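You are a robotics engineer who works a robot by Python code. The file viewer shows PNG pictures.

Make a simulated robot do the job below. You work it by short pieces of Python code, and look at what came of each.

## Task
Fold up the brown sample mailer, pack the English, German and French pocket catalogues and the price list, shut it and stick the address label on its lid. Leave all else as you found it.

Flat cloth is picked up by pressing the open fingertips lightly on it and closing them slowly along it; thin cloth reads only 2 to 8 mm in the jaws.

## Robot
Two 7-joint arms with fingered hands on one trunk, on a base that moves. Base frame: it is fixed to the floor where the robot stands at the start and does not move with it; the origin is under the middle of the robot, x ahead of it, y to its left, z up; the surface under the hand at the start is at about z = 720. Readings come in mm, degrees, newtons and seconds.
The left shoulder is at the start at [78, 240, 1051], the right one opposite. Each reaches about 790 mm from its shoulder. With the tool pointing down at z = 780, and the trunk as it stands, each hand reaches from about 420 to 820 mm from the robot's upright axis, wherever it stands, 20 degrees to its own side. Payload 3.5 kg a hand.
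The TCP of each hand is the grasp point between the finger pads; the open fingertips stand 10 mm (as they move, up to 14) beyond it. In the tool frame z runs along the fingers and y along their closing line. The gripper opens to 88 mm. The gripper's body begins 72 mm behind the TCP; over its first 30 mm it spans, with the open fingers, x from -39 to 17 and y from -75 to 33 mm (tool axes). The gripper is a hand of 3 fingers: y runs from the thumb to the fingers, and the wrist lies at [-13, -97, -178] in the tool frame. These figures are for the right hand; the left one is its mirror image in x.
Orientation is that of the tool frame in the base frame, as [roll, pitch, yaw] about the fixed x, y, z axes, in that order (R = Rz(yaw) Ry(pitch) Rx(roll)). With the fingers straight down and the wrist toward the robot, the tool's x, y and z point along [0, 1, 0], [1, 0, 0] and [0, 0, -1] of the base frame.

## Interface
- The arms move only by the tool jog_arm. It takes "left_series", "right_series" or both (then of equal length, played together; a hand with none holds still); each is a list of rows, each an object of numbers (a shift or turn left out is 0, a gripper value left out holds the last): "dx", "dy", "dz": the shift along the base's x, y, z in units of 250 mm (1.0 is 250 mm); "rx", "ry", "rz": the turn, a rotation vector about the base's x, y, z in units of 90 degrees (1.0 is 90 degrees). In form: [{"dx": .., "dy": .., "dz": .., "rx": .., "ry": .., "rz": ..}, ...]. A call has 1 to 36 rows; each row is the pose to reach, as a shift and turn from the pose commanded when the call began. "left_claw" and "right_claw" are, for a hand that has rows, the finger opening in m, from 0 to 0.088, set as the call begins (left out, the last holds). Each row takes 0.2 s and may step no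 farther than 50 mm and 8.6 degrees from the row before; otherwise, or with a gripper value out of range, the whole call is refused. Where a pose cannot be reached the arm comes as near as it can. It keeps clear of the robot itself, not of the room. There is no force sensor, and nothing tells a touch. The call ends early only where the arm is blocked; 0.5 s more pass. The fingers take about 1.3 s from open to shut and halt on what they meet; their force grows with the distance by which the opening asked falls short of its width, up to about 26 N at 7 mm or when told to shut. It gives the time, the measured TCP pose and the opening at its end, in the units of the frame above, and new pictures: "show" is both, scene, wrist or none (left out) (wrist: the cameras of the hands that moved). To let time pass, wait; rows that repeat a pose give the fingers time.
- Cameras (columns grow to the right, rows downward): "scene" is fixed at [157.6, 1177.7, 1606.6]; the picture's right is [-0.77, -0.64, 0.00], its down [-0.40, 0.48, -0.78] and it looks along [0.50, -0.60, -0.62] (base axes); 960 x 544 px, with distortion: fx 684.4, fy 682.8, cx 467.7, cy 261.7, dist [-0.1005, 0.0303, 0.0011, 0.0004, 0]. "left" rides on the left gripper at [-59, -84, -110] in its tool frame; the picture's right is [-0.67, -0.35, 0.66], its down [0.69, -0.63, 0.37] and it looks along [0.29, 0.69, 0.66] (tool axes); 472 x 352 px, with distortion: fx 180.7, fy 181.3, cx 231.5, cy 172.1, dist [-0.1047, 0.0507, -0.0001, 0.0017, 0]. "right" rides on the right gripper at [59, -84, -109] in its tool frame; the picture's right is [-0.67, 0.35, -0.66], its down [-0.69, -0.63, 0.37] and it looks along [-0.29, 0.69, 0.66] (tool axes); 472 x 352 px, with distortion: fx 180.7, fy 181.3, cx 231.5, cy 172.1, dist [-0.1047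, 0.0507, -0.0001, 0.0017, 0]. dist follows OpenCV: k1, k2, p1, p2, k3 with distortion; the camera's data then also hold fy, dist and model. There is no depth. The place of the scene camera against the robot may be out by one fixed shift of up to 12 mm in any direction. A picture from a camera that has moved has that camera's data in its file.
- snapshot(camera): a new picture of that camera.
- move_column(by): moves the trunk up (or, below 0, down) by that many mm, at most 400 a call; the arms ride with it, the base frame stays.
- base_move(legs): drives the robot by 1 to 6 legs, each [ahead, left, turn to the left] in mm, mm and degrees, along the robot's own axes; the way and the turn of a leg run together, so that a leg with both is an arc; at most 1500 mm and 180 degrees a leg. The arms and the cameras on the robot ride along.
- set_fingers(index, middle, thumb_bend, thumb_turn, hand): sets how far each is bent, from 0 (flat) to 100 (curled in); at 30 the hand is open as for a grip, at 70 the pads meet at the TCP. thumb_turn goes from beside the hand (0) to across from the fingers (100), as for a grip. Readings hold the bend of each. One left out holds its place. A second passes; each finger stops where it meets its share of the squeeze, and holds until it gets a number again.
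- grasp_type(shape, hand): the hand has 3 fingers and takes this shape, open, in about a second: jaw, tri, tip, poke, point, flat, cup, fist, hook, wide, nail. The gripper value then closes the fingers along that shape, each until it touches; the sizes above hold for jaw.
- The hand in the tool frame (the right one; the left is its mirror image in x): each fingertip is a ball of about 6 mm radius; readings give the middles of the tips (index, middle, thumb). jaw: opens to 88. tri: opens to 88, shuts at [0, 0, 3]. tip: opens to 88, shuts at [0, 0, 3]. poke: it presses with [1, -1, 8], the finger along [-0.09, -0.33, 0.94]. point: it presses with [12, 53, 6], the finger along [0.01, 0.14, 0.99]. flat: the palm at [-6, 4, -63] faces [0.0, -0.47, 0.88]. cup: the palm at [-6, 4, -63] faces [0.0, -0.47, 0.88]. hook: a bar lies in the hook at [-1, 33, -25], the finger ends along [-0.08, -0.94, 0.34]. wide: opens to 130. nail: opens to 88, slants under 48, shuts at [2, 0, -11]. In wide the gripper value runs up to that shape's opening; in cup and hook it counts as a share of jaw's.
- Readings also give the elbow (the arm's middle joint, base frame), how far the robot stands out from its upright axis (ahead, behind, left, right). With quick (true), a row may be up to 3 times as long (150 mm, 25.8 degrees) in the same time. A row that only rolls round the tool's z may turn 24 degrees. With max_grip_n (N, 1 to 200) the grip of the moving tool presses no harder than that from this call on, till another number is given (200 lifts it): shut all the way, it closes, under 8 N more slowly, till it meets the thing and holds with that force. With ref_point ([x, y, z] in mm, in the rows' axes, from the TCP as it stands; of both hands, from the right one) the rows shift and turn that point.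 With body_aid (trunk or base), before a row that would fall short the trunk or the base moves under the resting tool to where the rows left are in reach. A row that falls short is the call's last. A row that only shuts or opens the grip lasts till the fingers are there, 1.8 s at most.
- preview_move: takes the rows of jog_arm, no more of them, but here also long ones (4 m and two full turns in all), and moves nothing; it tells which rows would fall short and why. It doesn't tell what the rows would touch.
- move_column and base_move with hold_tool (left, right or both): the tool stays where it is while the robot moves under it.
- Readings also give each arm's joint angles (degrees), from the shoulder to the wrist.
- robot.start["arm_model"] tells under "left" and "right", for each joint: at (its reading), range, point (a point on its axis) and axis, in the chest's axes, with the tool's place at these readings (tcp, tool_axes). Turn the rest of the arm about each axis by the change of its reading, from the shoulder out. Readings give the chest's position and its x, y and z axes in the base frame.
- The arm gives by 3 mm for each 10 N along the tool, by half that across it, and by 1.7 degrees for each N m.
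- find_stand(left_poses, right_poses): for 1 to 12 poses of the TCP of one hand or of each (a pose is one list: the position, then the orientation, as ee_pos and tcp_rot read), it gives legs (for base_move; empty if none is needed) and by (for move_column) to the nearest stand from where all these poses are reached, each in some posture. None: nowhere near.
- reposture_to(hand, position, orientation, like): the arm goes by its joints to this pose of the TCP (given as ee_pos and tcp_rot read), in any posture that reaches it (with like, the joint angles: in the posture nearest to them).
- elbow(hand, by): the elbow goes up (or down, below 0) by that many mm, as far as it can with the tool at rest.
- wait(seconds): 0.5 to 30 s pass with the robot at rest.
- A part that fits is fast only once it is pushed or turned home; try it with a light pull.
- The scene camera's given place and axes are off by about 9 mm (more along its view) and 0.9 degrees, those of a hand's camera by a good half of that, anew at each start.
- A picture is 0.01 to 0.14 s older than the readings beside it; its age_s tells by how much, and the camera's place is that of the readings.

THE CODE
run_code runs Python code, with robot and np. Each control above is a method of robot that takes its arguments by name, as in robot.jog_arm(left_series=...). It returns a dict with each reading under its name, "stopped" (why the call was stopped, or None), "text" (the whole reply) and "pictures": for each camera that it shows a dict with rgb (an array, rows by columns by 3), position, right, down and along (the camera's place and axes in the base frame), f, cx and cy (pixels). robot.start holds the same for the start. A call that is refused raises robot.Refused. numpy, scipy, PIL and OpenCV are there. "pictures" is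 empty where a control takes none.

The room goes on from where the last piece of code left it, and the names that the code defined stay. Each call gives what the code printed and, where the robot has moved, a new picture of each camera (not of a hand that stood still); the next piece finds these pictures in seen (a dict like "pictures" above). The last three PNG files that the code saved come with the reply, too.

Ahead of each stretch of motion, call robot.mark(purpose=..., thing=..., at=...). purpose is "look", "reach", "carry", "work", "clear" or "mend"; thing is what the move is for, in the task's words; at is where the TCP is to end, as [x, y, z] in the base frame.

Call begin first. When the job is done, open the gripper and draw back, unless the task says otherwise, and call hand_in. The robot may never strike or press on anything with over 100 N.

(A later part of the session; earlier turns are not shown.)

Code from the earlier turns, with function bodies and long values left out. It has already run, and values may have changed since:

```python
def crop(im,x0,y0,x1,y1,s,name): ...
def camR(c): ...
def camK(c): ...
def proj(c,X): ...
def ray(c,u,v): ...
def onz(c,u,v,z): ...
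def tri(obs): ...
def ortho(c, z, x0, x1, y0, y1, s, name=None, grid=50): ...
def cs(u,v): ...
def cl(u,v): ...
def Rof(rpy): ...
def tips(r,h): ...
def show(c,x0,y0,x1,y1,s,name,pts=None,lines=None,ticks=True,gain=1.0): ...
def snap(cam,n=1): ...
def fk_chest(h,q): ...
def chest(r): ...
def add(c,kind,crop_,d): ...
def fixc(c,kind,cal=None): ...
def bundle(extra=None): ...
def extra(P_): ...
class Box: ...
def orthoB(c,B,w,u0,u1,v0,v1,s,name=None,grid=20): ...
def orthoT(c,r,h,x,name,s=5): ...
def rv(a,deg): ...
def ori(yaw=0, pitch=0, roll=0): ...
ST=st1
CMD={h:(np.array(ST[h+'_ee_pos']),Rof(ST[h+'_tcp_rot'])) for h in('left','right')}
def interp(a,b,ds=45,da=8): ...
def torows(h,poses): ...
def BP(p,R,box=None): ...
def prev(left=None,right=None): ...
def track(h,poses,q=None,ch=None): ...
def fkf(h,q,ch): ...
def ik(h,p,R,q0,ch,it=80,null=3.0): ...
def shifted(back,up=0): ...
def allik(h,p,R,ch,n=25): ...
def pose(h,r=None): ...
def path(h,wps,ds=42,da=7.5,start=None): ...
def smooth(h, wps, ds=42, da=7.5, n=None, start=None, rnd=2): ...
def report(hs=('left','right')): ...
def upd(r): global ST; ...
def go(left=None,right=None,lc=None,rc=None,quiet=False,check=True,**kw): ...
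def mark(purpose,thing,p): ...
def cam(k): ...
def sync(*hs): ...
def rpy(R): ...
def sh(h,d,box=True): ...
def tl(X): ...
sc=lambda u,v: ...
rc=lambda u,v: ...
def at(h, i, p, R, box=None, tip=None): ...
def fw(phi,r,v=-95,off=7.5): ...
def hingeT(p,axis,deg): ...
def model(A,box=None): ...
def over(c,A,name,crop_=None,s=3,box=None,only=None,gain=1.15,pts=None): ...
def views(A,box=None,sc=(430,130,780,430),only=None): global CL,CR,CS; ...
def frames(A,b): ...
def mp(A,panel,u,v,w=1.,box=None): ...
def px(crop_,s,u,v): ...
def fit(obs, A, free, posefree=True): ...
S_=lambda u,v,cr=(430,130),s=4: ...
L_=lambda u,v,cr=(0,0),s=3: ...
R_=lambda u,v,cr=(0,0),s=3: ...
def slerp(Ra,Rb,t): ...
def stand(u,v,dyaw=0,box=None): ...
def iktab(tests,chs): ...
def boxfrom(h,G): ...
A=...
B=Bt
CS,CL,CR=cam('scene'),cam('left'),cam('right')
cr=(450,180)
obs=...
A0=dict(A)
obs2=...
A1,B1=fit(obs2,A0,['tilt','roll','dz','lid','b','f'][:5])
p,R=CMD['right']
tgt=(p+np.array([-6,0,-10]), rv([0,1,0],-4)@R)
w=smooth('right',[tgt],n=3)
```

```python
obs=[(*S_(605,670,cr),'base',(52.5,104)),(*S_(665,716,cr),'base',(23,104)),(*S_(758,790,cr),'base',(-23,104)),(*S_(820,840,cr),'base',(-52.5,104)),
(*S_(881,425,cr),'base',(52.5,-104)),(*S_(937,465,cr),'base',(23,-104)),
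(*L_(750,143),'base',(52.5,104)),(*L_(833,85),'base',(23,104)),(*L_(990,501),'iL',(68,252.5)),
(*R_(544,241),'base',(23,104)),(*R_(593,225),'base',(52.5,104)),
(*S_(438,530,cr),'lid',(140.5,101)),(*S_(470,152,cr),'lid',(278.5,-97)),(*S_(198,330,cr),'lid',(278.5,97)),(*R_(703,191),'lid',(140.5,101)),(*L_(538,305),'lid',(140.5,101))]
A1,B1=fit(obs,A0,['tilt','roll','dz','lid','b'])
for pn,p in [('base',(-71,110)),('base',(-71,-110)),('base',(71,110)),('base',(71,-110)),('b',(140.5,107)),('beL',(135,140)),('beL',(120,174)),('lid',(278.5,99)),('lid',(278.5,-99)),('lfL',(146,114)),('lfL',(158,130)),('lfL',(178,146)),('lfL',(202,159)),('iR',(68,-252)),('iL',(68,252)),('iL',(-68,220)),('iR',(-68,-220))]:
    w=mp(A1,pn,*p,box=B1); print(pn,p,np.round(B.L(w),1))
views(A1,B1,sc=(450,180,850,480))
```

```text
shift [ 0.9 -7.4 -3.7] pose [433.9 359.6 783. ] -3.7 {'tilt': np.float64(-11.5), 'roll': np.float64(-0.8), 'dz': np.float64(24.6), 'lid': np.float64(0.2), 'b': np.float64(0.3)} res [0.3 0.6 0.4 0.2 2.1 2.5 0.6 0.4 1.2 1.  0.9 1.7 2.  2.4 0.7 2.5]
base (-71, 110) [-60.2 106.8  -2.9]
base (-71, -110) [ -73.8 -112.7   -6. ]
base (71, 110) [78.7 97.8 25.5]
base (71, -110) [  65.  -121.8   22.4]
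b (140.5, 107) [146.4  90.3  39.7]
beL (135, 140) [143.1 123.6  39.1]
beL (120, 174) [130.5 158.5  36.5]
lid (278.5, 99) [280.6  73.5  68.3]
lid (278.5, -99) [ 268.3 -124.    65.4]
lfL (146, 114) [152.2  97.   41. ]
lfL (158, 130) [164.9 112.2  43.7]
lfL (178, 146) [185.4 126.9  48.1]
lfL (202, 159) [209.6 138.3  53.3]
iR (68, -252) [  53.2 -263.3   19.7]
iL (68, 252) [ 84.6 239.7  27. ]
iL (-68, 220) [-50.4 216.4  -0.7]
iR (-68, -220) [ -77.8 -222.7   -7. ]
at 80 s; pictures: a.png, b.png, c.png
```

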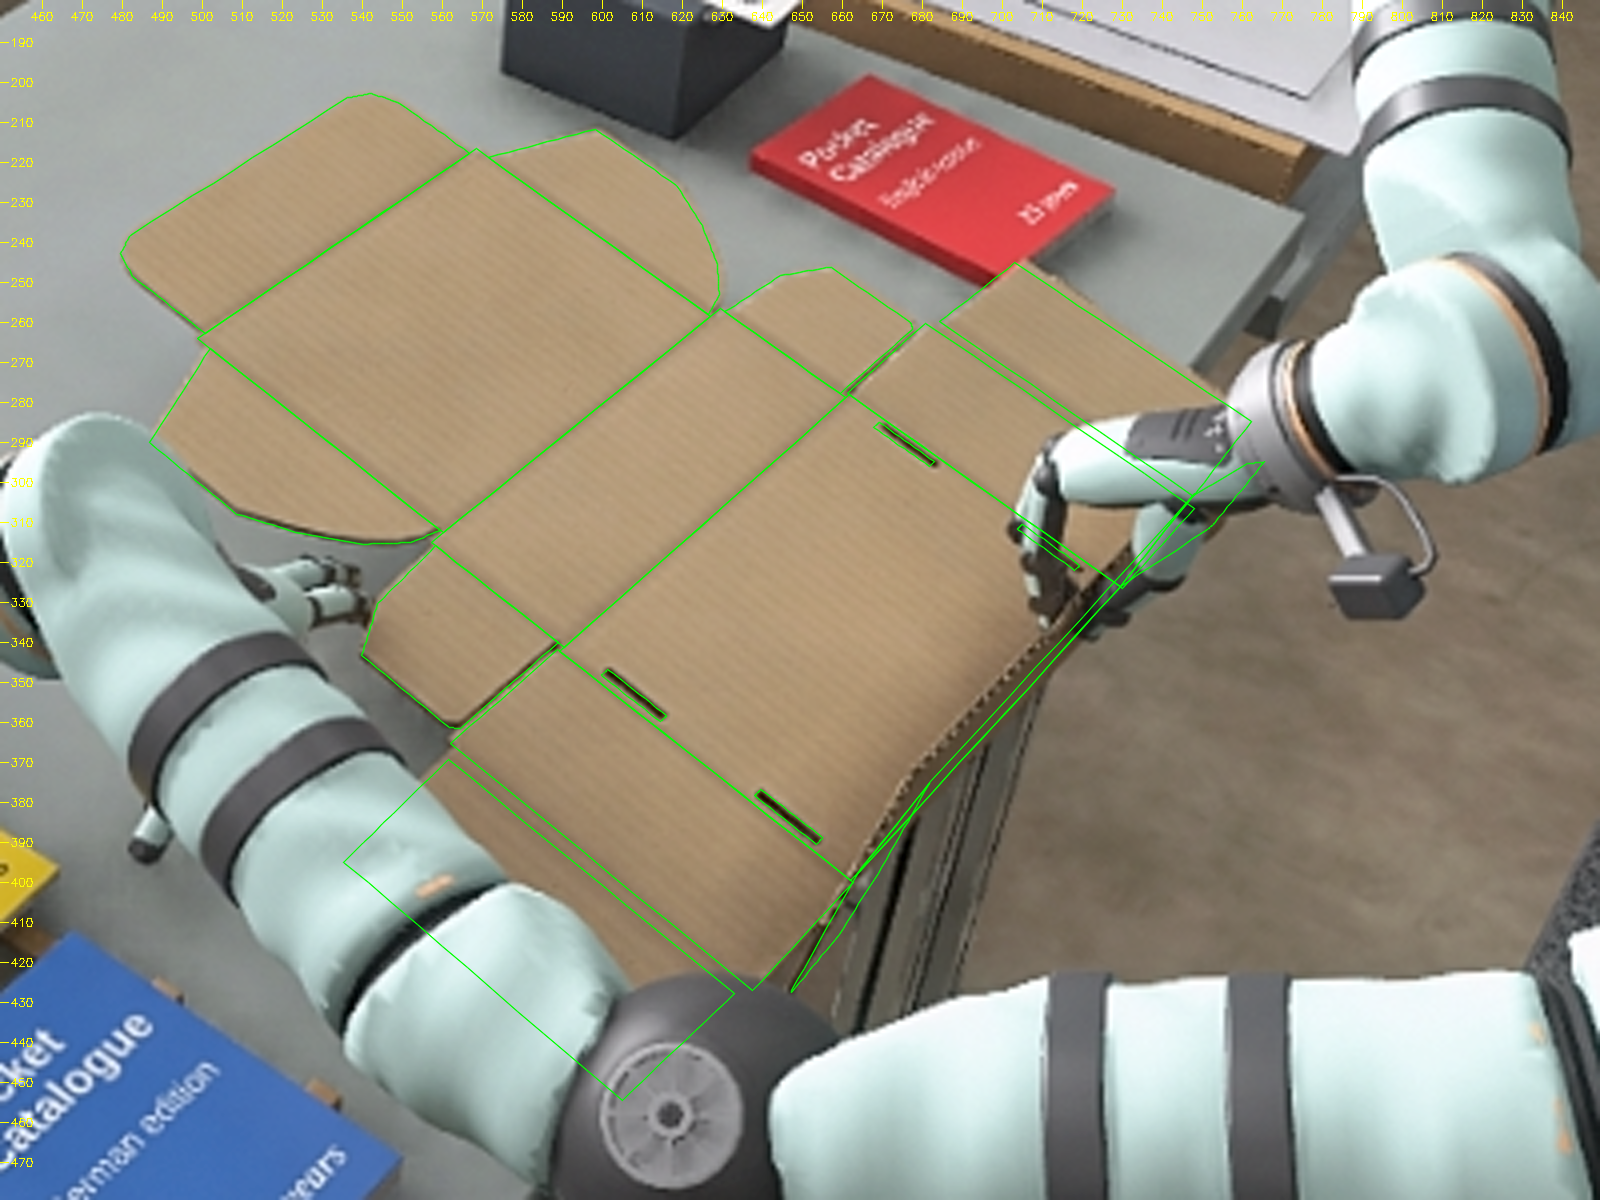

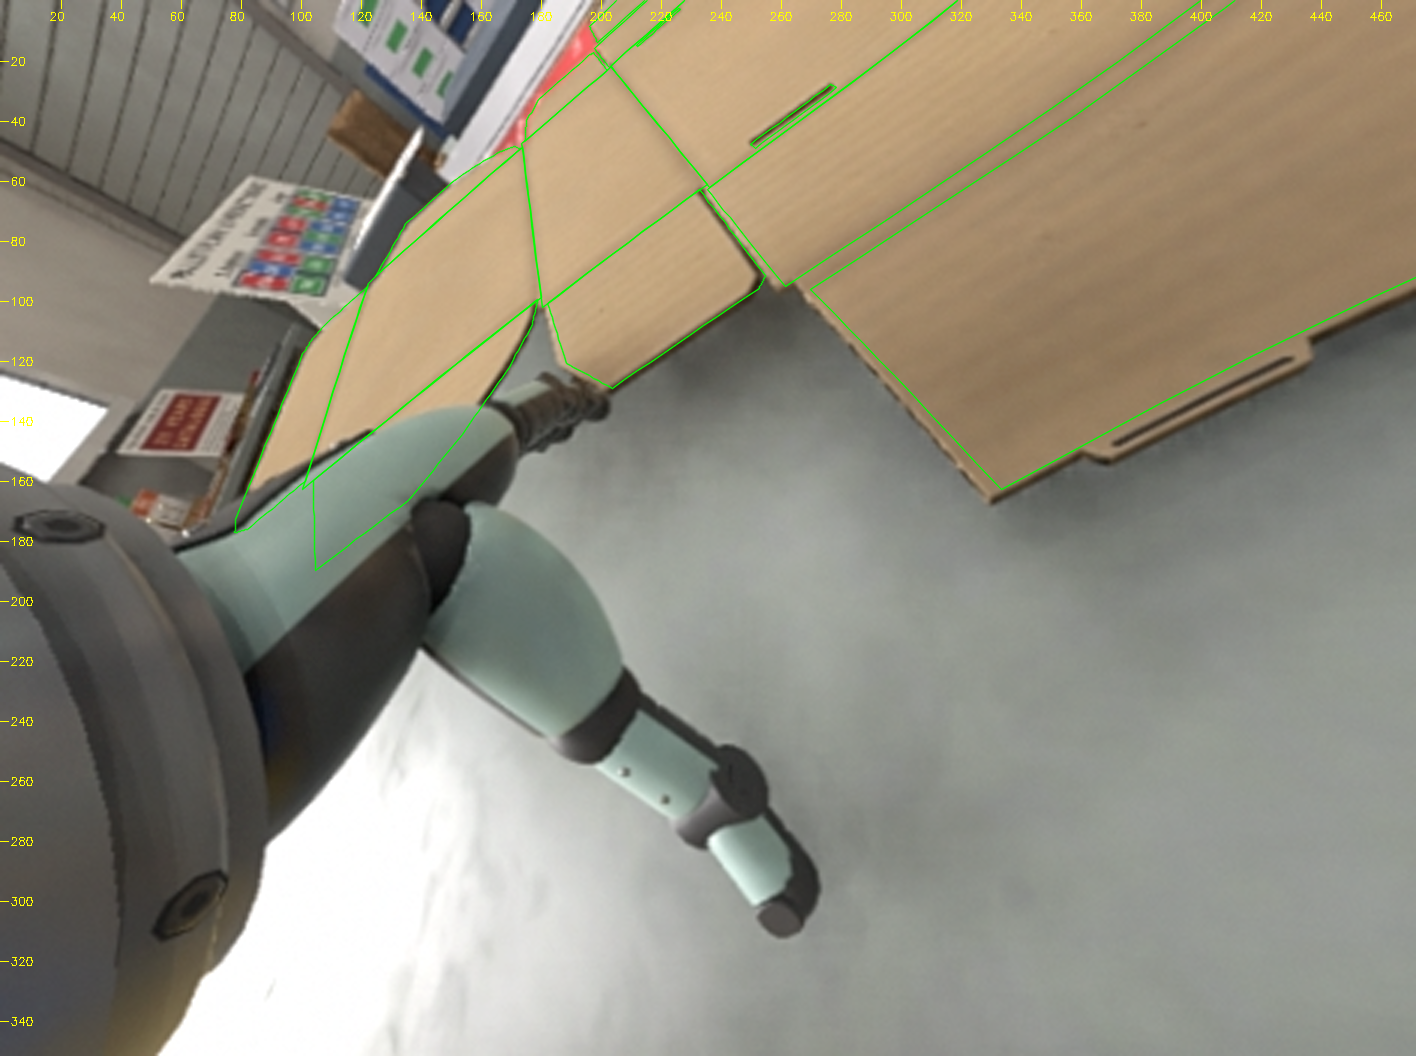

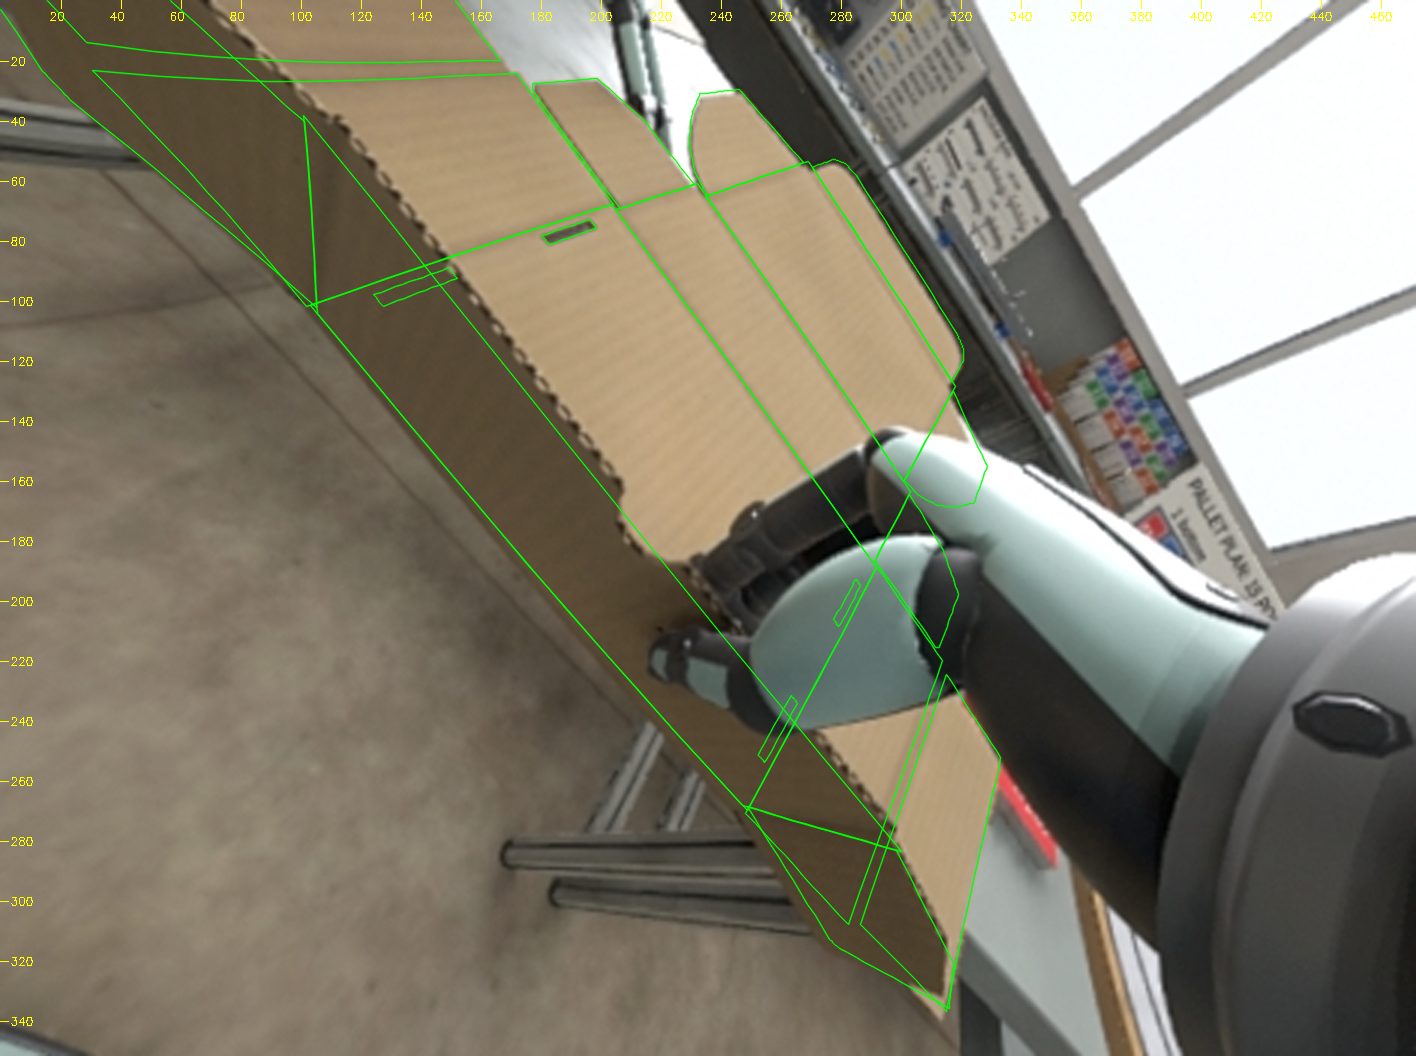

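```python
print([ (j['range']) for j in robot.start['arm_model']['right']['joints']] if 'joints' in robot.start['arm_model']['right'] else robot.start['arm_model']['right'])
p,R=CMD['right']; pl,Rl_=CMD['left']
tR=(p+np.array([-3,0,-6]), R)
wr=smooth('right',[tR],n=2); wr=wr+[wr[-1]]*3
tL=(pl+np.array([-2,-34,0]),Rl_)
wl=[(pl,Rl_)]+smooth('left',[tL],n=4)
print(len(wl),len(wr))
print(prev(left=wl,right=wr))
```

```text
{'at': [83.98, 111.77, -42.71, 130.17, -110.9, 85.55, -155.45], 'range': [[-66.0, 170.0], [-23.0, 147.0], [-147.0, 147.0], [2.0, 144.0], [-164.0, 164.0], [-164.0, 164.0], [-172.0, 172.0]], 'point': [[37.3, -173.3, 0.6], [57.1, -235.5, 17.7], [49.8, -321.3, 45.0], [54.6, -517.4, 127.4], [123.7, -469.6, 173.6], [244.9, -329.2, 232.0], [288.3, -329.2, 198.3]], 'axis': [[-0.0006, -0.9554, 0.2952], [-0.1027, -0.2936, -0.9504], [-0.08, -0.9499, 0.3021], [-0.6589, 0.2778, 0.6991], [0.6232, 0.7221, 0.3004], [0.1744, 0.7879, -0.5906], [0.7899, 0.0003, -0.6132]], 'slides': [False, False, False, False, False, False, False], 'tcp': [385.0, -316.5, 85.8], 'tool_axes': [[-0.0002, 1.0, 0.0003], [0.9651, 0.0001, 0.2618], [0.2618, 0.0003, -0.9651]]}
5 5
every row is in reach
left fingertips at the last pose, as now bent (base frame): [[589.0, 452.0, 797.0], [608.0, 442.0, 795.0], [584.0, 603.0, 793.0]]
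right fingertips at the last pose, as now bent (base frame): [[356.0, 341.0, 812.0], [356.0, 326.0, 813.0], [346.0, 334.0, 813.0]]
at 80 s; pictures: scene
```

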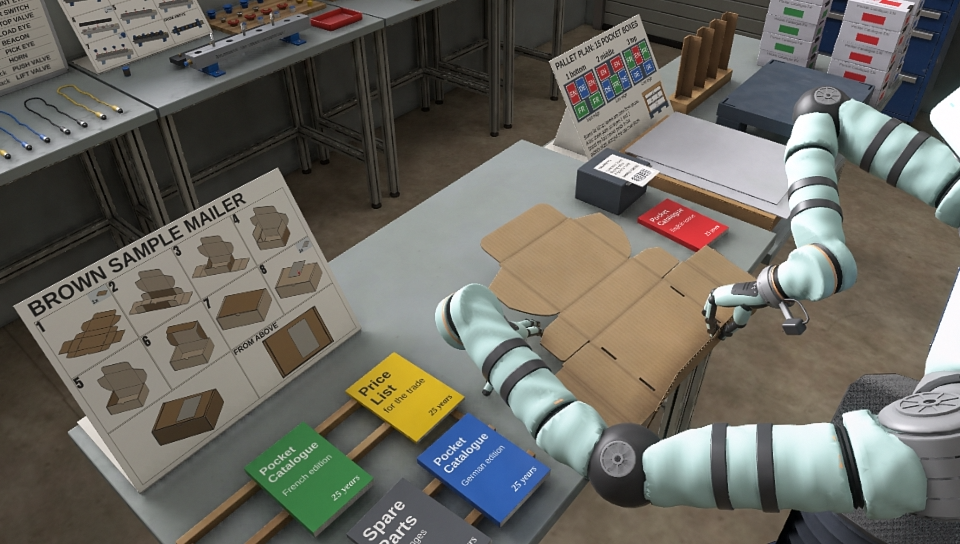

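```python
mark('reach','brown sample mailer (under the back wall and lid)',tL)
go(left=wl,right=wr)
report()
views(A1,B1,sc=(450,160,850,460))
```

```text
left tcp [156.3 165.4  -5.4] err [-1.7  0.3 -0.4] [-0.1 -0.   0.1] open 136.7 tips [[154.5, 83.9, 14.1], [173.3, 76.9, 7.9], [150.3, 236.5, 9.4]] q [72.0, 37.0, -33.0, 57.0, 116.0, -97.0, -34.0]
right tcp [-80.7 -32.1  34.4] err [0.7 0.1 3.3] [ 0.1 -0.  -0. ] open 0.1 tips [[-77.0, -28.0, 31.5], [-77.0, -41.3, 32.6], [-86.9, -32.9, 31.9]] q [109.0, 41.0, -98.0, 138.0, 78.0, -109.0, 158.0]
left tcp [156.3 165.4  -5.4] err [-1.7  0.3 -0.4] [-0.1 -0.   0.1] open 136.7 tips [[154.5, 83.9, 14.1], [173.3, 76.9, 7.9], [150.3, 236.5, 9.4]] q [72.0, 37.0, -33.0, 57.0, 116.0, -97.0, -34.0]
right tcp [-80.7 -32.1  34.4] err [0.7 0.1 3.3] [ 0.1 -0.  -0. ] open 0.1 tips [[-77.0, -28.0, 31.5], [-77.0, -41.3, 32.6], [-86.9, -32.9, 31.9]] q [109.0, 41.0, -98.0, 138.0, 78.0, -109.0, 158.0]
at 81 s; pictures: scene, right, left, a.png, b.png, c.png
```

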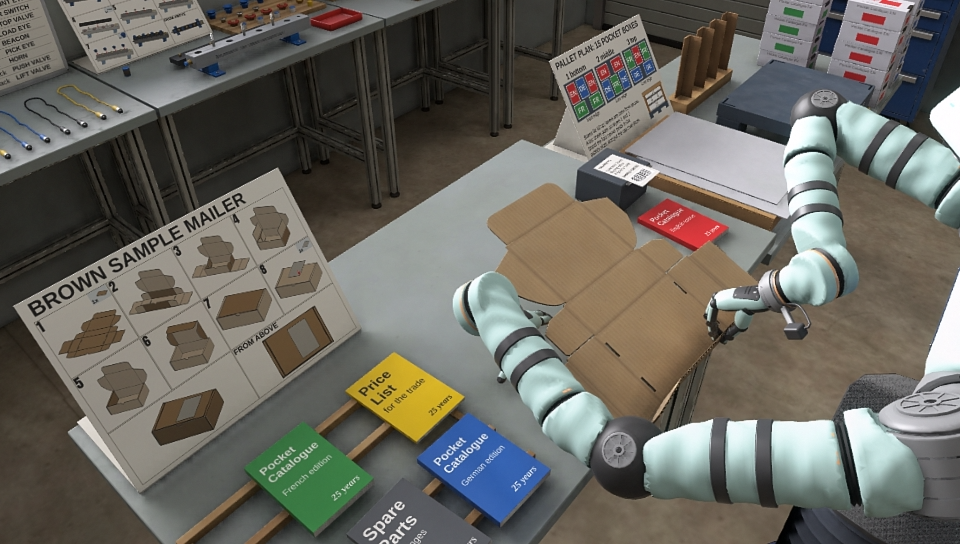

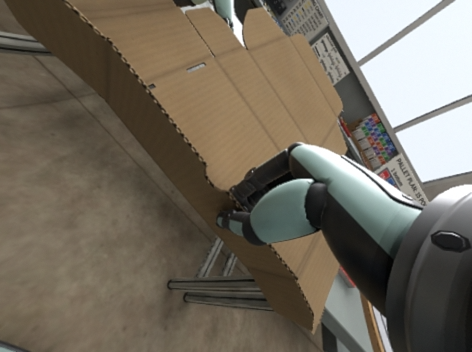

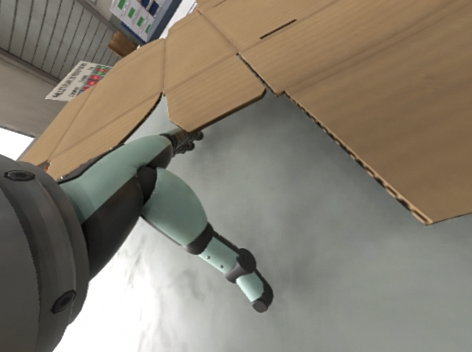

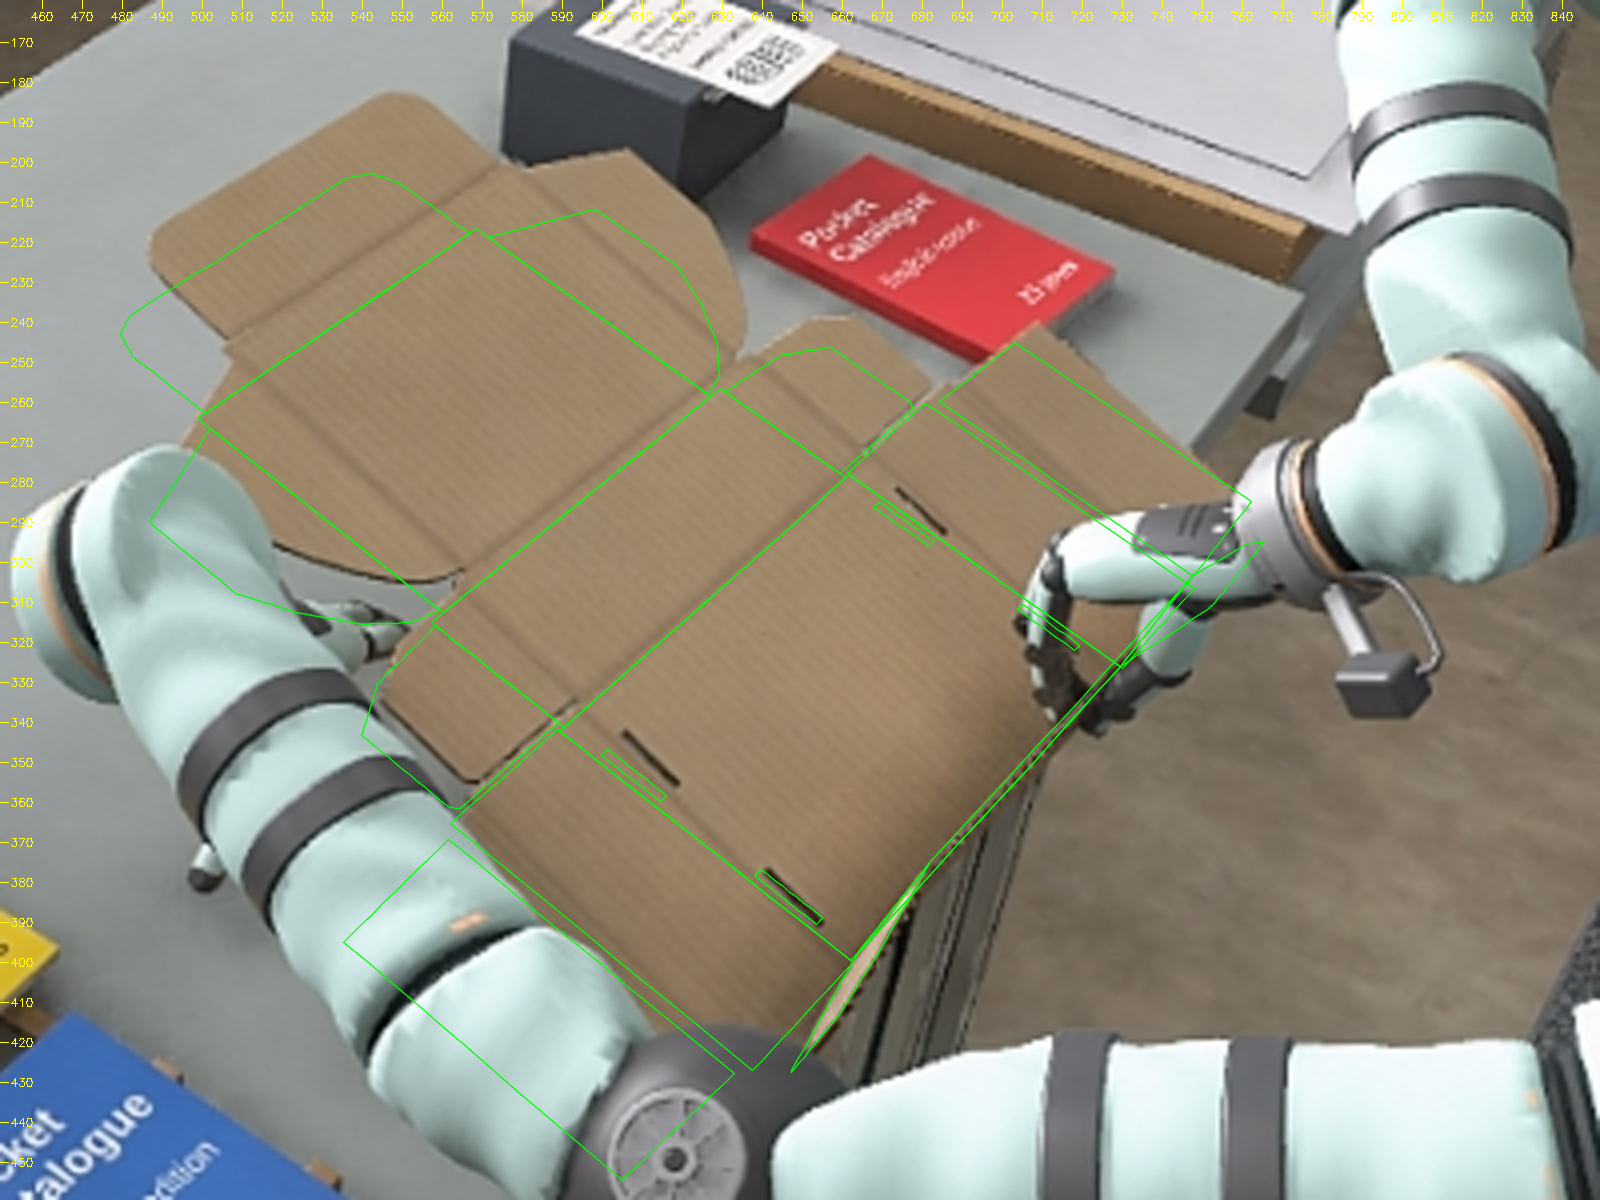

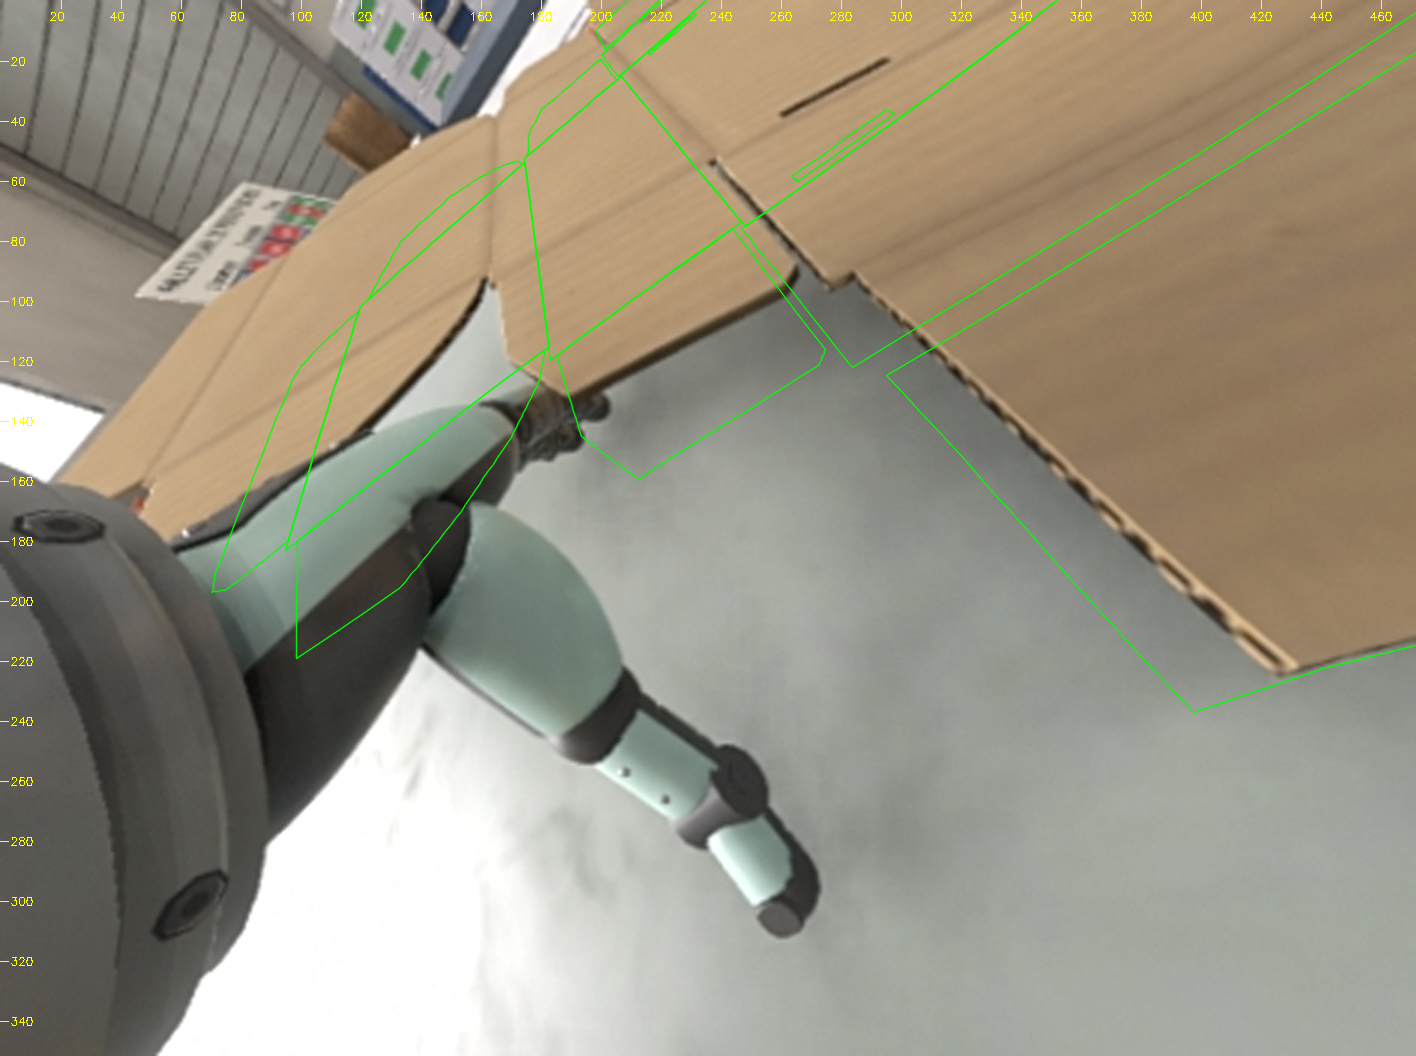

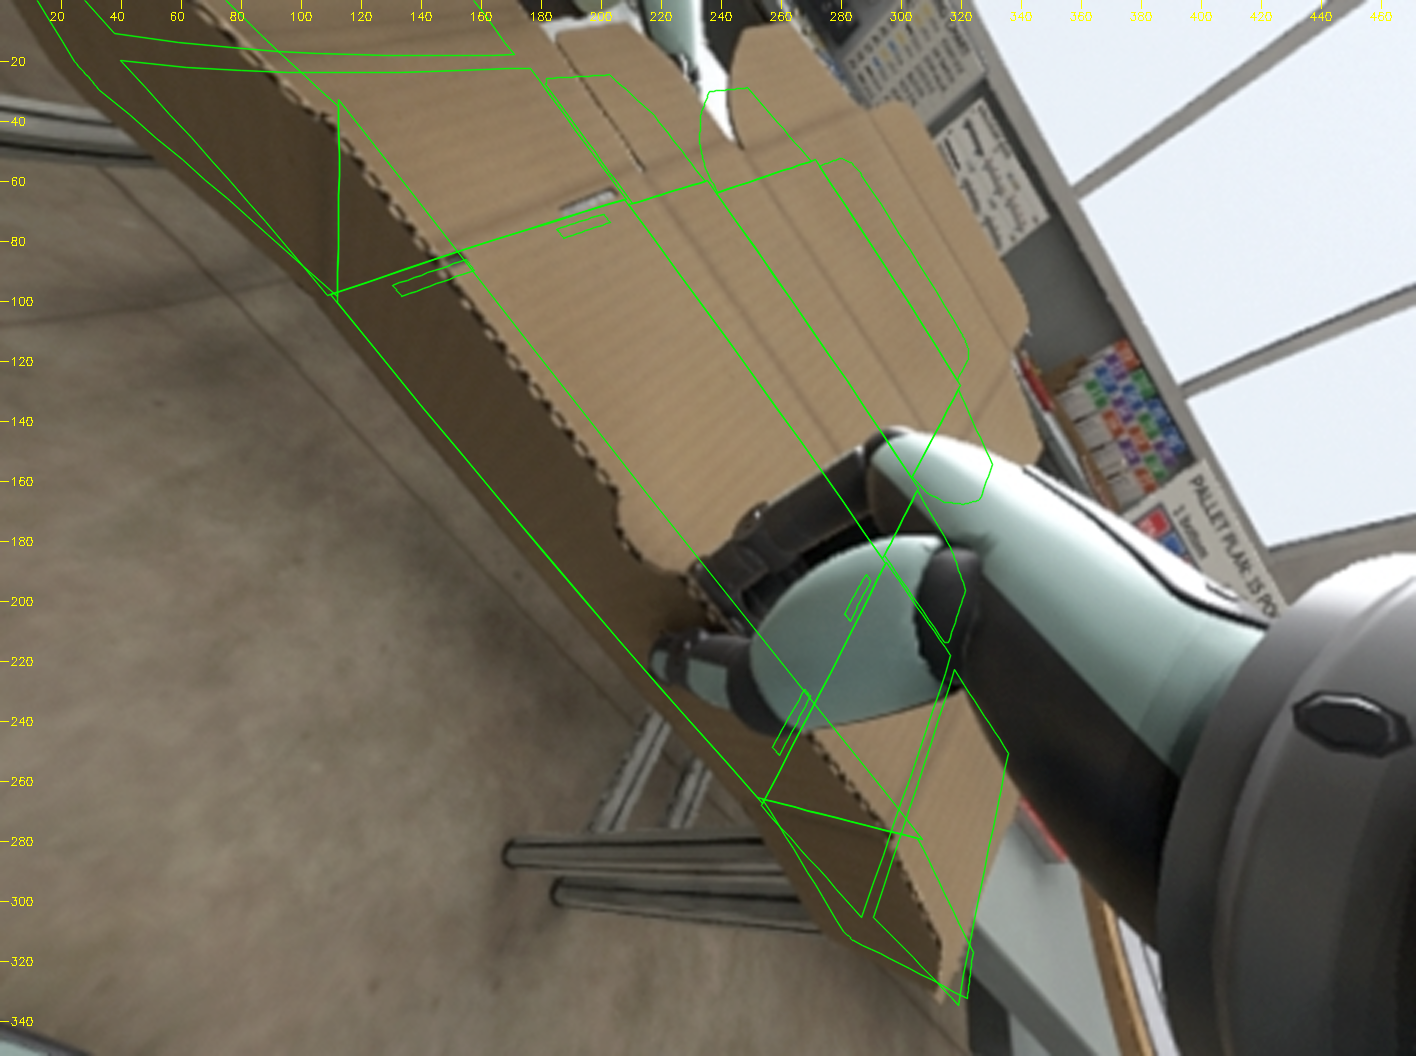

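```python
cr=(450,160)
obs=[(*S_(622,732,cr),'base',(52.5,104)),(*S_(679,784,cr),'base',(23,104)),(*S_(766,869,cr),'base',(-23,104)),(*S_(823,925,cr),'base',(-52.5,104)),
(*S_(895,488,cr),'base',(52.5,-104)),(*S_(946,534,cr),'base',(23,-104)),
(*L_(780,114),'base',(52.5,104)),(*L_(889,59),'base',(23,104)),(*L_(1290,668),'iL',(68,252.5)),
(*R_(561,211),'base',(23,104)),(*R_(615,193),'base',(52.5,104)),
(*S_(462,570,cr),'lid',(140.5,101)),(*S_(497,165,cr),'lid',(278.5,-97)),(*S_(226,345,cr),'lid',(278.5,97)),(*R_(742,148),'lid',(140.5,101)),(*L_(488,280),'lid',(140.5,101))]
A1,B1=fit(obs,A0,['tilt','roll','dz','lid','b'])
for pn,p in [('base',(-71,110)),('base',(-71,-110)),('base',(71,110)),('base',(71,-110)),('b',(140.5,107)),('beL',(135,140)),('beL',(120,174)),('lid',(278.5,99)),('lid',(278.5,-99)),('lfL',(146,114)),('lfL',(158,130)),('lfL',(178,146)),('lfL',(202,159)),('iR',(68,-252)),('iL',(68,252)),('iL',(-68,220)),('iR',(-68,-220))]:
    w=mp(A1,pn,*p,box=B1); print(pn,p,np.round(B.L(w),1))
print(B1.o)
```

```text
shift [-6.2 -6.1 -3.8] pose [426.8 360.9 783. ] -3.8 {'tilt': np.float64(-20.6), 'roll': np.float64(-1.5), 'dz': np.float64(42.9), 'lid': np.float64(0.3), 'b': np.float64(-1.4)} res [0.2 0.9 0.3 0.3 1.8 1.6 0.8 0.9 0.6 2.  2.1 2.7 2.6 1.2 0.6 1.9]
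base (-71, 110) [-61.1 107.7  -6.3]
base (-71, -110) [ -73.5 -111.9  -11.5]
base (71, 110) [71.5 99.  43.8]
base (71, -110) [  59.  -120.6   38.6]
b (140.5, 107) [136.7  91.7  66.7]
beL (135, 140) [133.4 125.   65.7]
beL (120, 174) [121.2 159.9  61.5]
lid (278.5, 99) [266.   75.3 112.8]
lid (278.5, -99) [ 254.9 -122.3  108.1]
lfL (146, 114) [142.3  98.4  68.7]
lfL (158, 130) [154.5 113.6  73.1]
lfL (178, 146) [174.2 128.4  80.2]
lfL (202, 159) [197.5 139.9  88.6]
iR (68, -252) [  48.2 -262.1   34.1]
iL (68, 252) [ 76.7 240.9  46.2]
iL (-68, 220) [-52.1 217.3  -2.6]
iR (-68, -220) [ -76.9 -221.9  -13.1]
[426.76221205 360.87342391 783.        ]
at 81 s; pictures: none, as the robot has not moved
```

```python
import cv2
def tooltips(h,r=None):
    r=r or ST
    p,R=pose(h,r)
    return (tips(r,h)-p)@R
def arcpts(a,b,L,out,n=7):
    d=b-a; c=np.linalg.norm(d); e=d/c
    o=out-e*(out@e); o/=np.linalg.norm(o)
    s=np.sqrt(max(0,3*c*(L-c)/8))
    return [a+d*t+o*s*4*t*(1-t) for t in np.linspace(0,1,n)]
def spheres(h,T):
    # T: tool-frame tips (index,middle,thumb) for hand h ; returns list (name,xyz,r) in that hand's tool frame
    m=np.array([1,1,1.]) if h=='right' else np.array([-1,1,1.])
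    T=np.array(T)*m; S=[]
    for nm,a,L,t in [('idx',np.array([6,27,-65.]),72,T[0]),('mid',np.array([-10,29,-64.]),77,T[1])]:
        for k,q in enumerate(arcpts(a,t,L,np.array([0,1,-0.5]),8)):
            S.append((nm+str(k),q,8.5-2.5*k/7))
    for k,q in enumerate(arcpts(np.array([3,-25,-75.]),T[2],80,np.array([0,-1,-0.2]),8)):
        S.append(('th'+str(k),q,[16,16,14,10,8.5,8,7,6][k]))
    for x in (-10,6):
        for (y,z,r) in [(14,-74,13),(0,-83,15),(-14,-91,17),(-28,-98,18)]:
            S.append(('palm',np.array([x,y,z*1.]),r))
    S.append(('flange',np.array([-5,-52,-118.]),33)); S.append(('fl2',np.array([-8,-72,-142.]),38)); S.append(('wrist',np.array([-13,-97,-178.]),45))
    S.append(('cam',np.array([63,-92,-117.]),20)); S.append(('stalk',np.array([35,-72,-117.]),8))
    return [(n,q*m,r) for n,q,r in S]
def drawS(c,crop,s,name,items):
    x0,y0,x1,y1=crop
    im=cv2.resize(np.array(c['rgb'])[y0:y1,x0:x1],None,fx=s,fy=s,interpolation=cv2.INTER_CUBIC).copy()
    for h,(p,R),T in items:
        for n,q,r in spheres(h,T):
            w=p+R@q; uv=np.array(proj(c,w)).ravel()
            d=(w-np.array(c['position']))@np.array(c['along'])
            cv2.circle(im,(int((uv[0]-x0+.5)*s),int((uv[1]-y0+.5)*s)),int(r*c['f']/d*s),(255,0,0),1)
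    from PIL import Image; Image.fromarray(im).save(name)
print(tooltips('left').round(1),tooltips('right').round(1))
drawS(CS,(680,220,860,360),8,'a.png',[('right',pose('right'),tooltips('right'))])
drawS(CS,(430,250,610,410),8,'b.png',[('left',pose('left'),tooltips('left'))])
print(ori(90,0,-25).round(2), ori(-90,0,30).round(2))
```

```text
[[ -9.   80.5 -21.5]
 [  9.1  89.3 -15.5]
 [  0.3 -71.7 -13.1]] [[ 3.8  3.8  3.1]
 [-9.5  2.8  2. ]
 [-0.3 -6.4  2.1]]
[[-0.91  0.    0.42]
 [ 0.    1.   -0.  ]
 [-0.42  0.   -0.91]] [[ 0.87  0.    0.5 ]
 [ 0.   -1.    0.  ]
 [ 0.5   0.   -0.87]]
at 81 s; pictures: a.png, b.png
```

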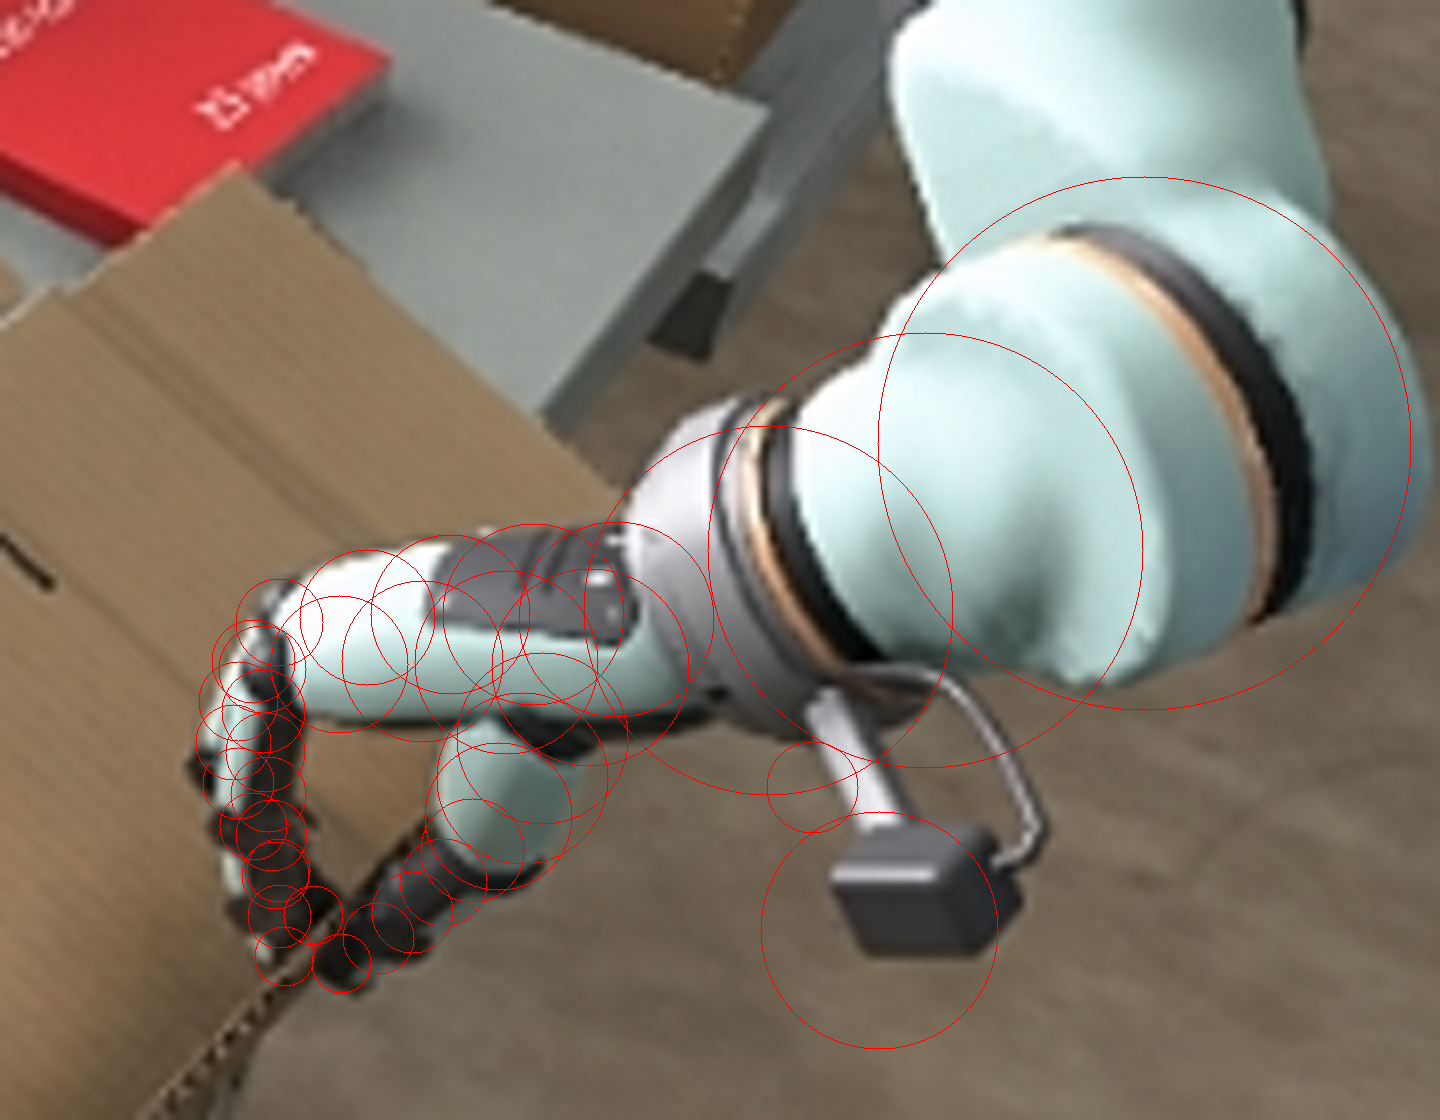

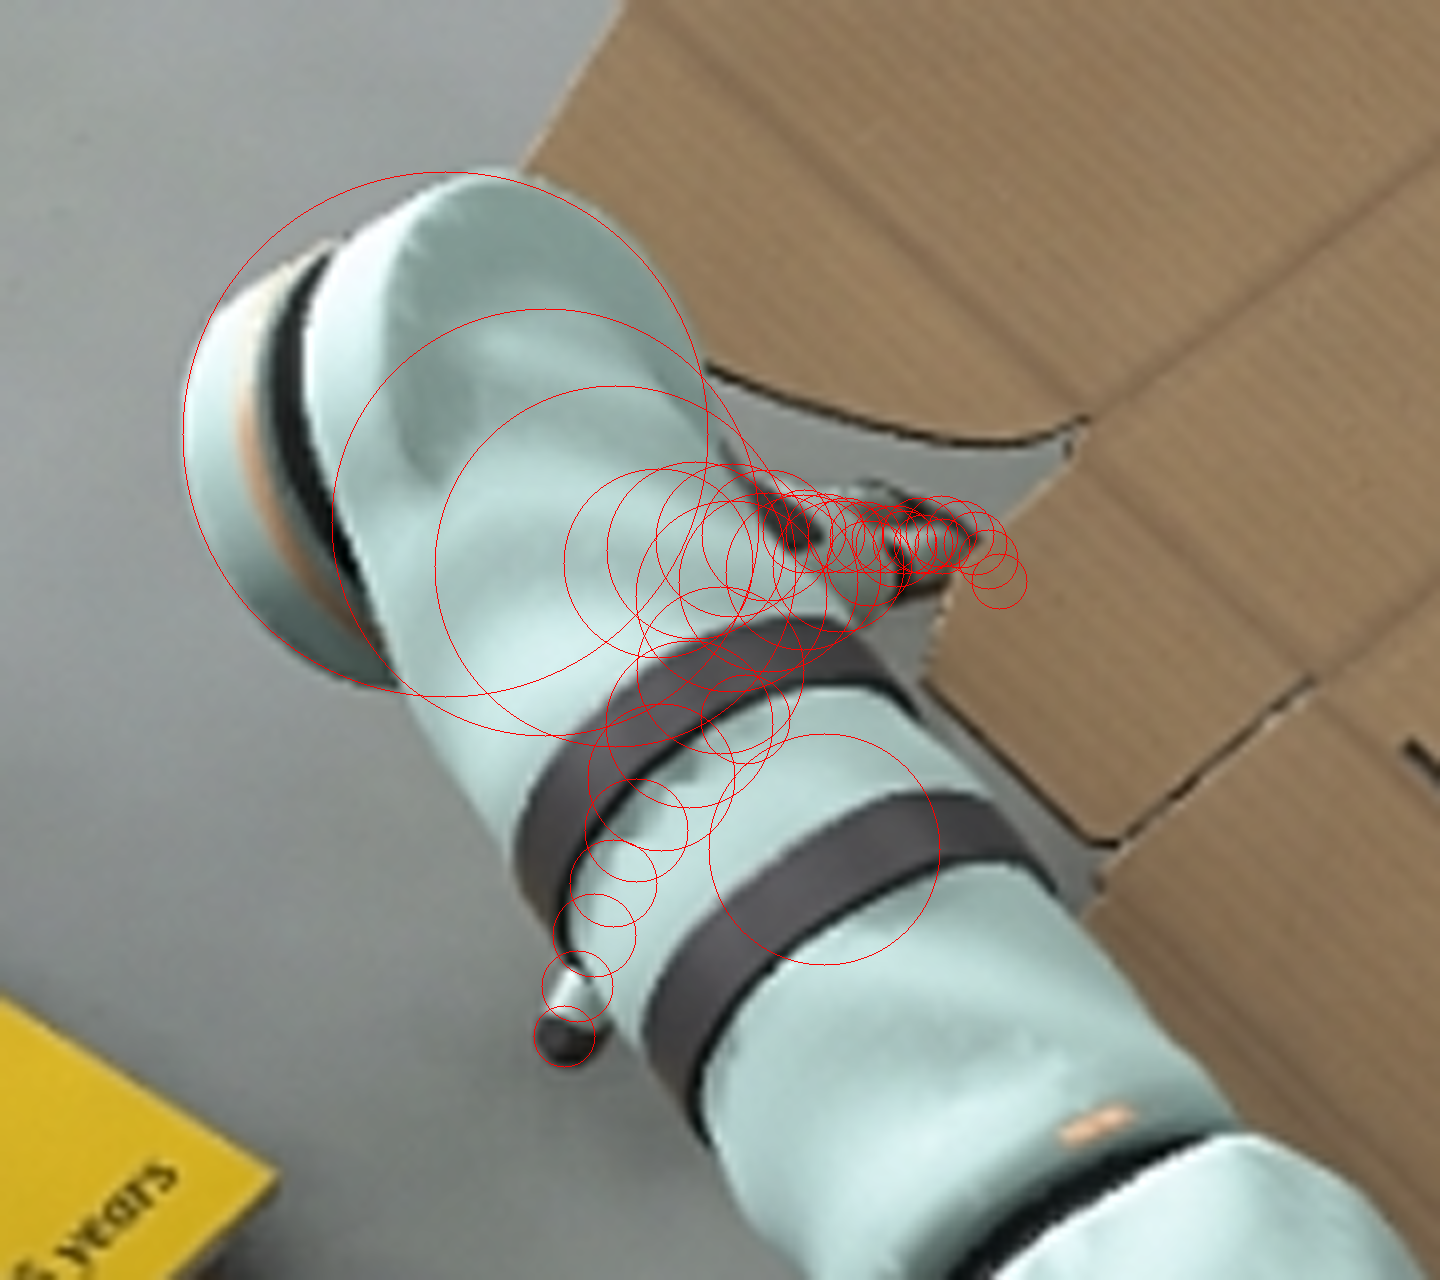

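```python
M=model({'f':83,'b':118},B); print(type(M)); 
print([(k,np.array(v).shape) for k,v in (M.items() if isinstance(M,dict) else enumerate(M))] if isinstance(M,dict) else [ (type(x), x[0] if isinstance(x,tuple) else np.array(x).shape) for x in M])
print(frames({'f':83,'b':118},B)['b'])
```

```text
<class 'dict'>
[('base', (5, 3)), ('f', (5, 3)), ('b', (5, 3)), ('lid', (5, 3)), ('tuck', (9, 3)), ('feL', (7, 3)), ('beL', (7, 3)), ('lfL', (8, 3)), ('oL', (5, 3)), ('iL', (5, 3)), ('sL1', (5, 3)), ('sL-1', (5, 3)), ('feR', (7, 3)), ('beR', (7, 3)), ('lfR', (8, 3)), ('oR', (5, 3)), ('iR', (5, 3)), ('sR1', (5, 3)), ('sR-1', (5, 3))]
[[ -0.46947156   0.          -0.88294759 538.21542855]
 [  0.           1.           0.         367.        ]
 [  0.88294759   0.          -0.46947156 721.78019247]
 [  0.           0.           0.           1.        ]]
at 81 s; pictures: none, as the robot has not moved
```

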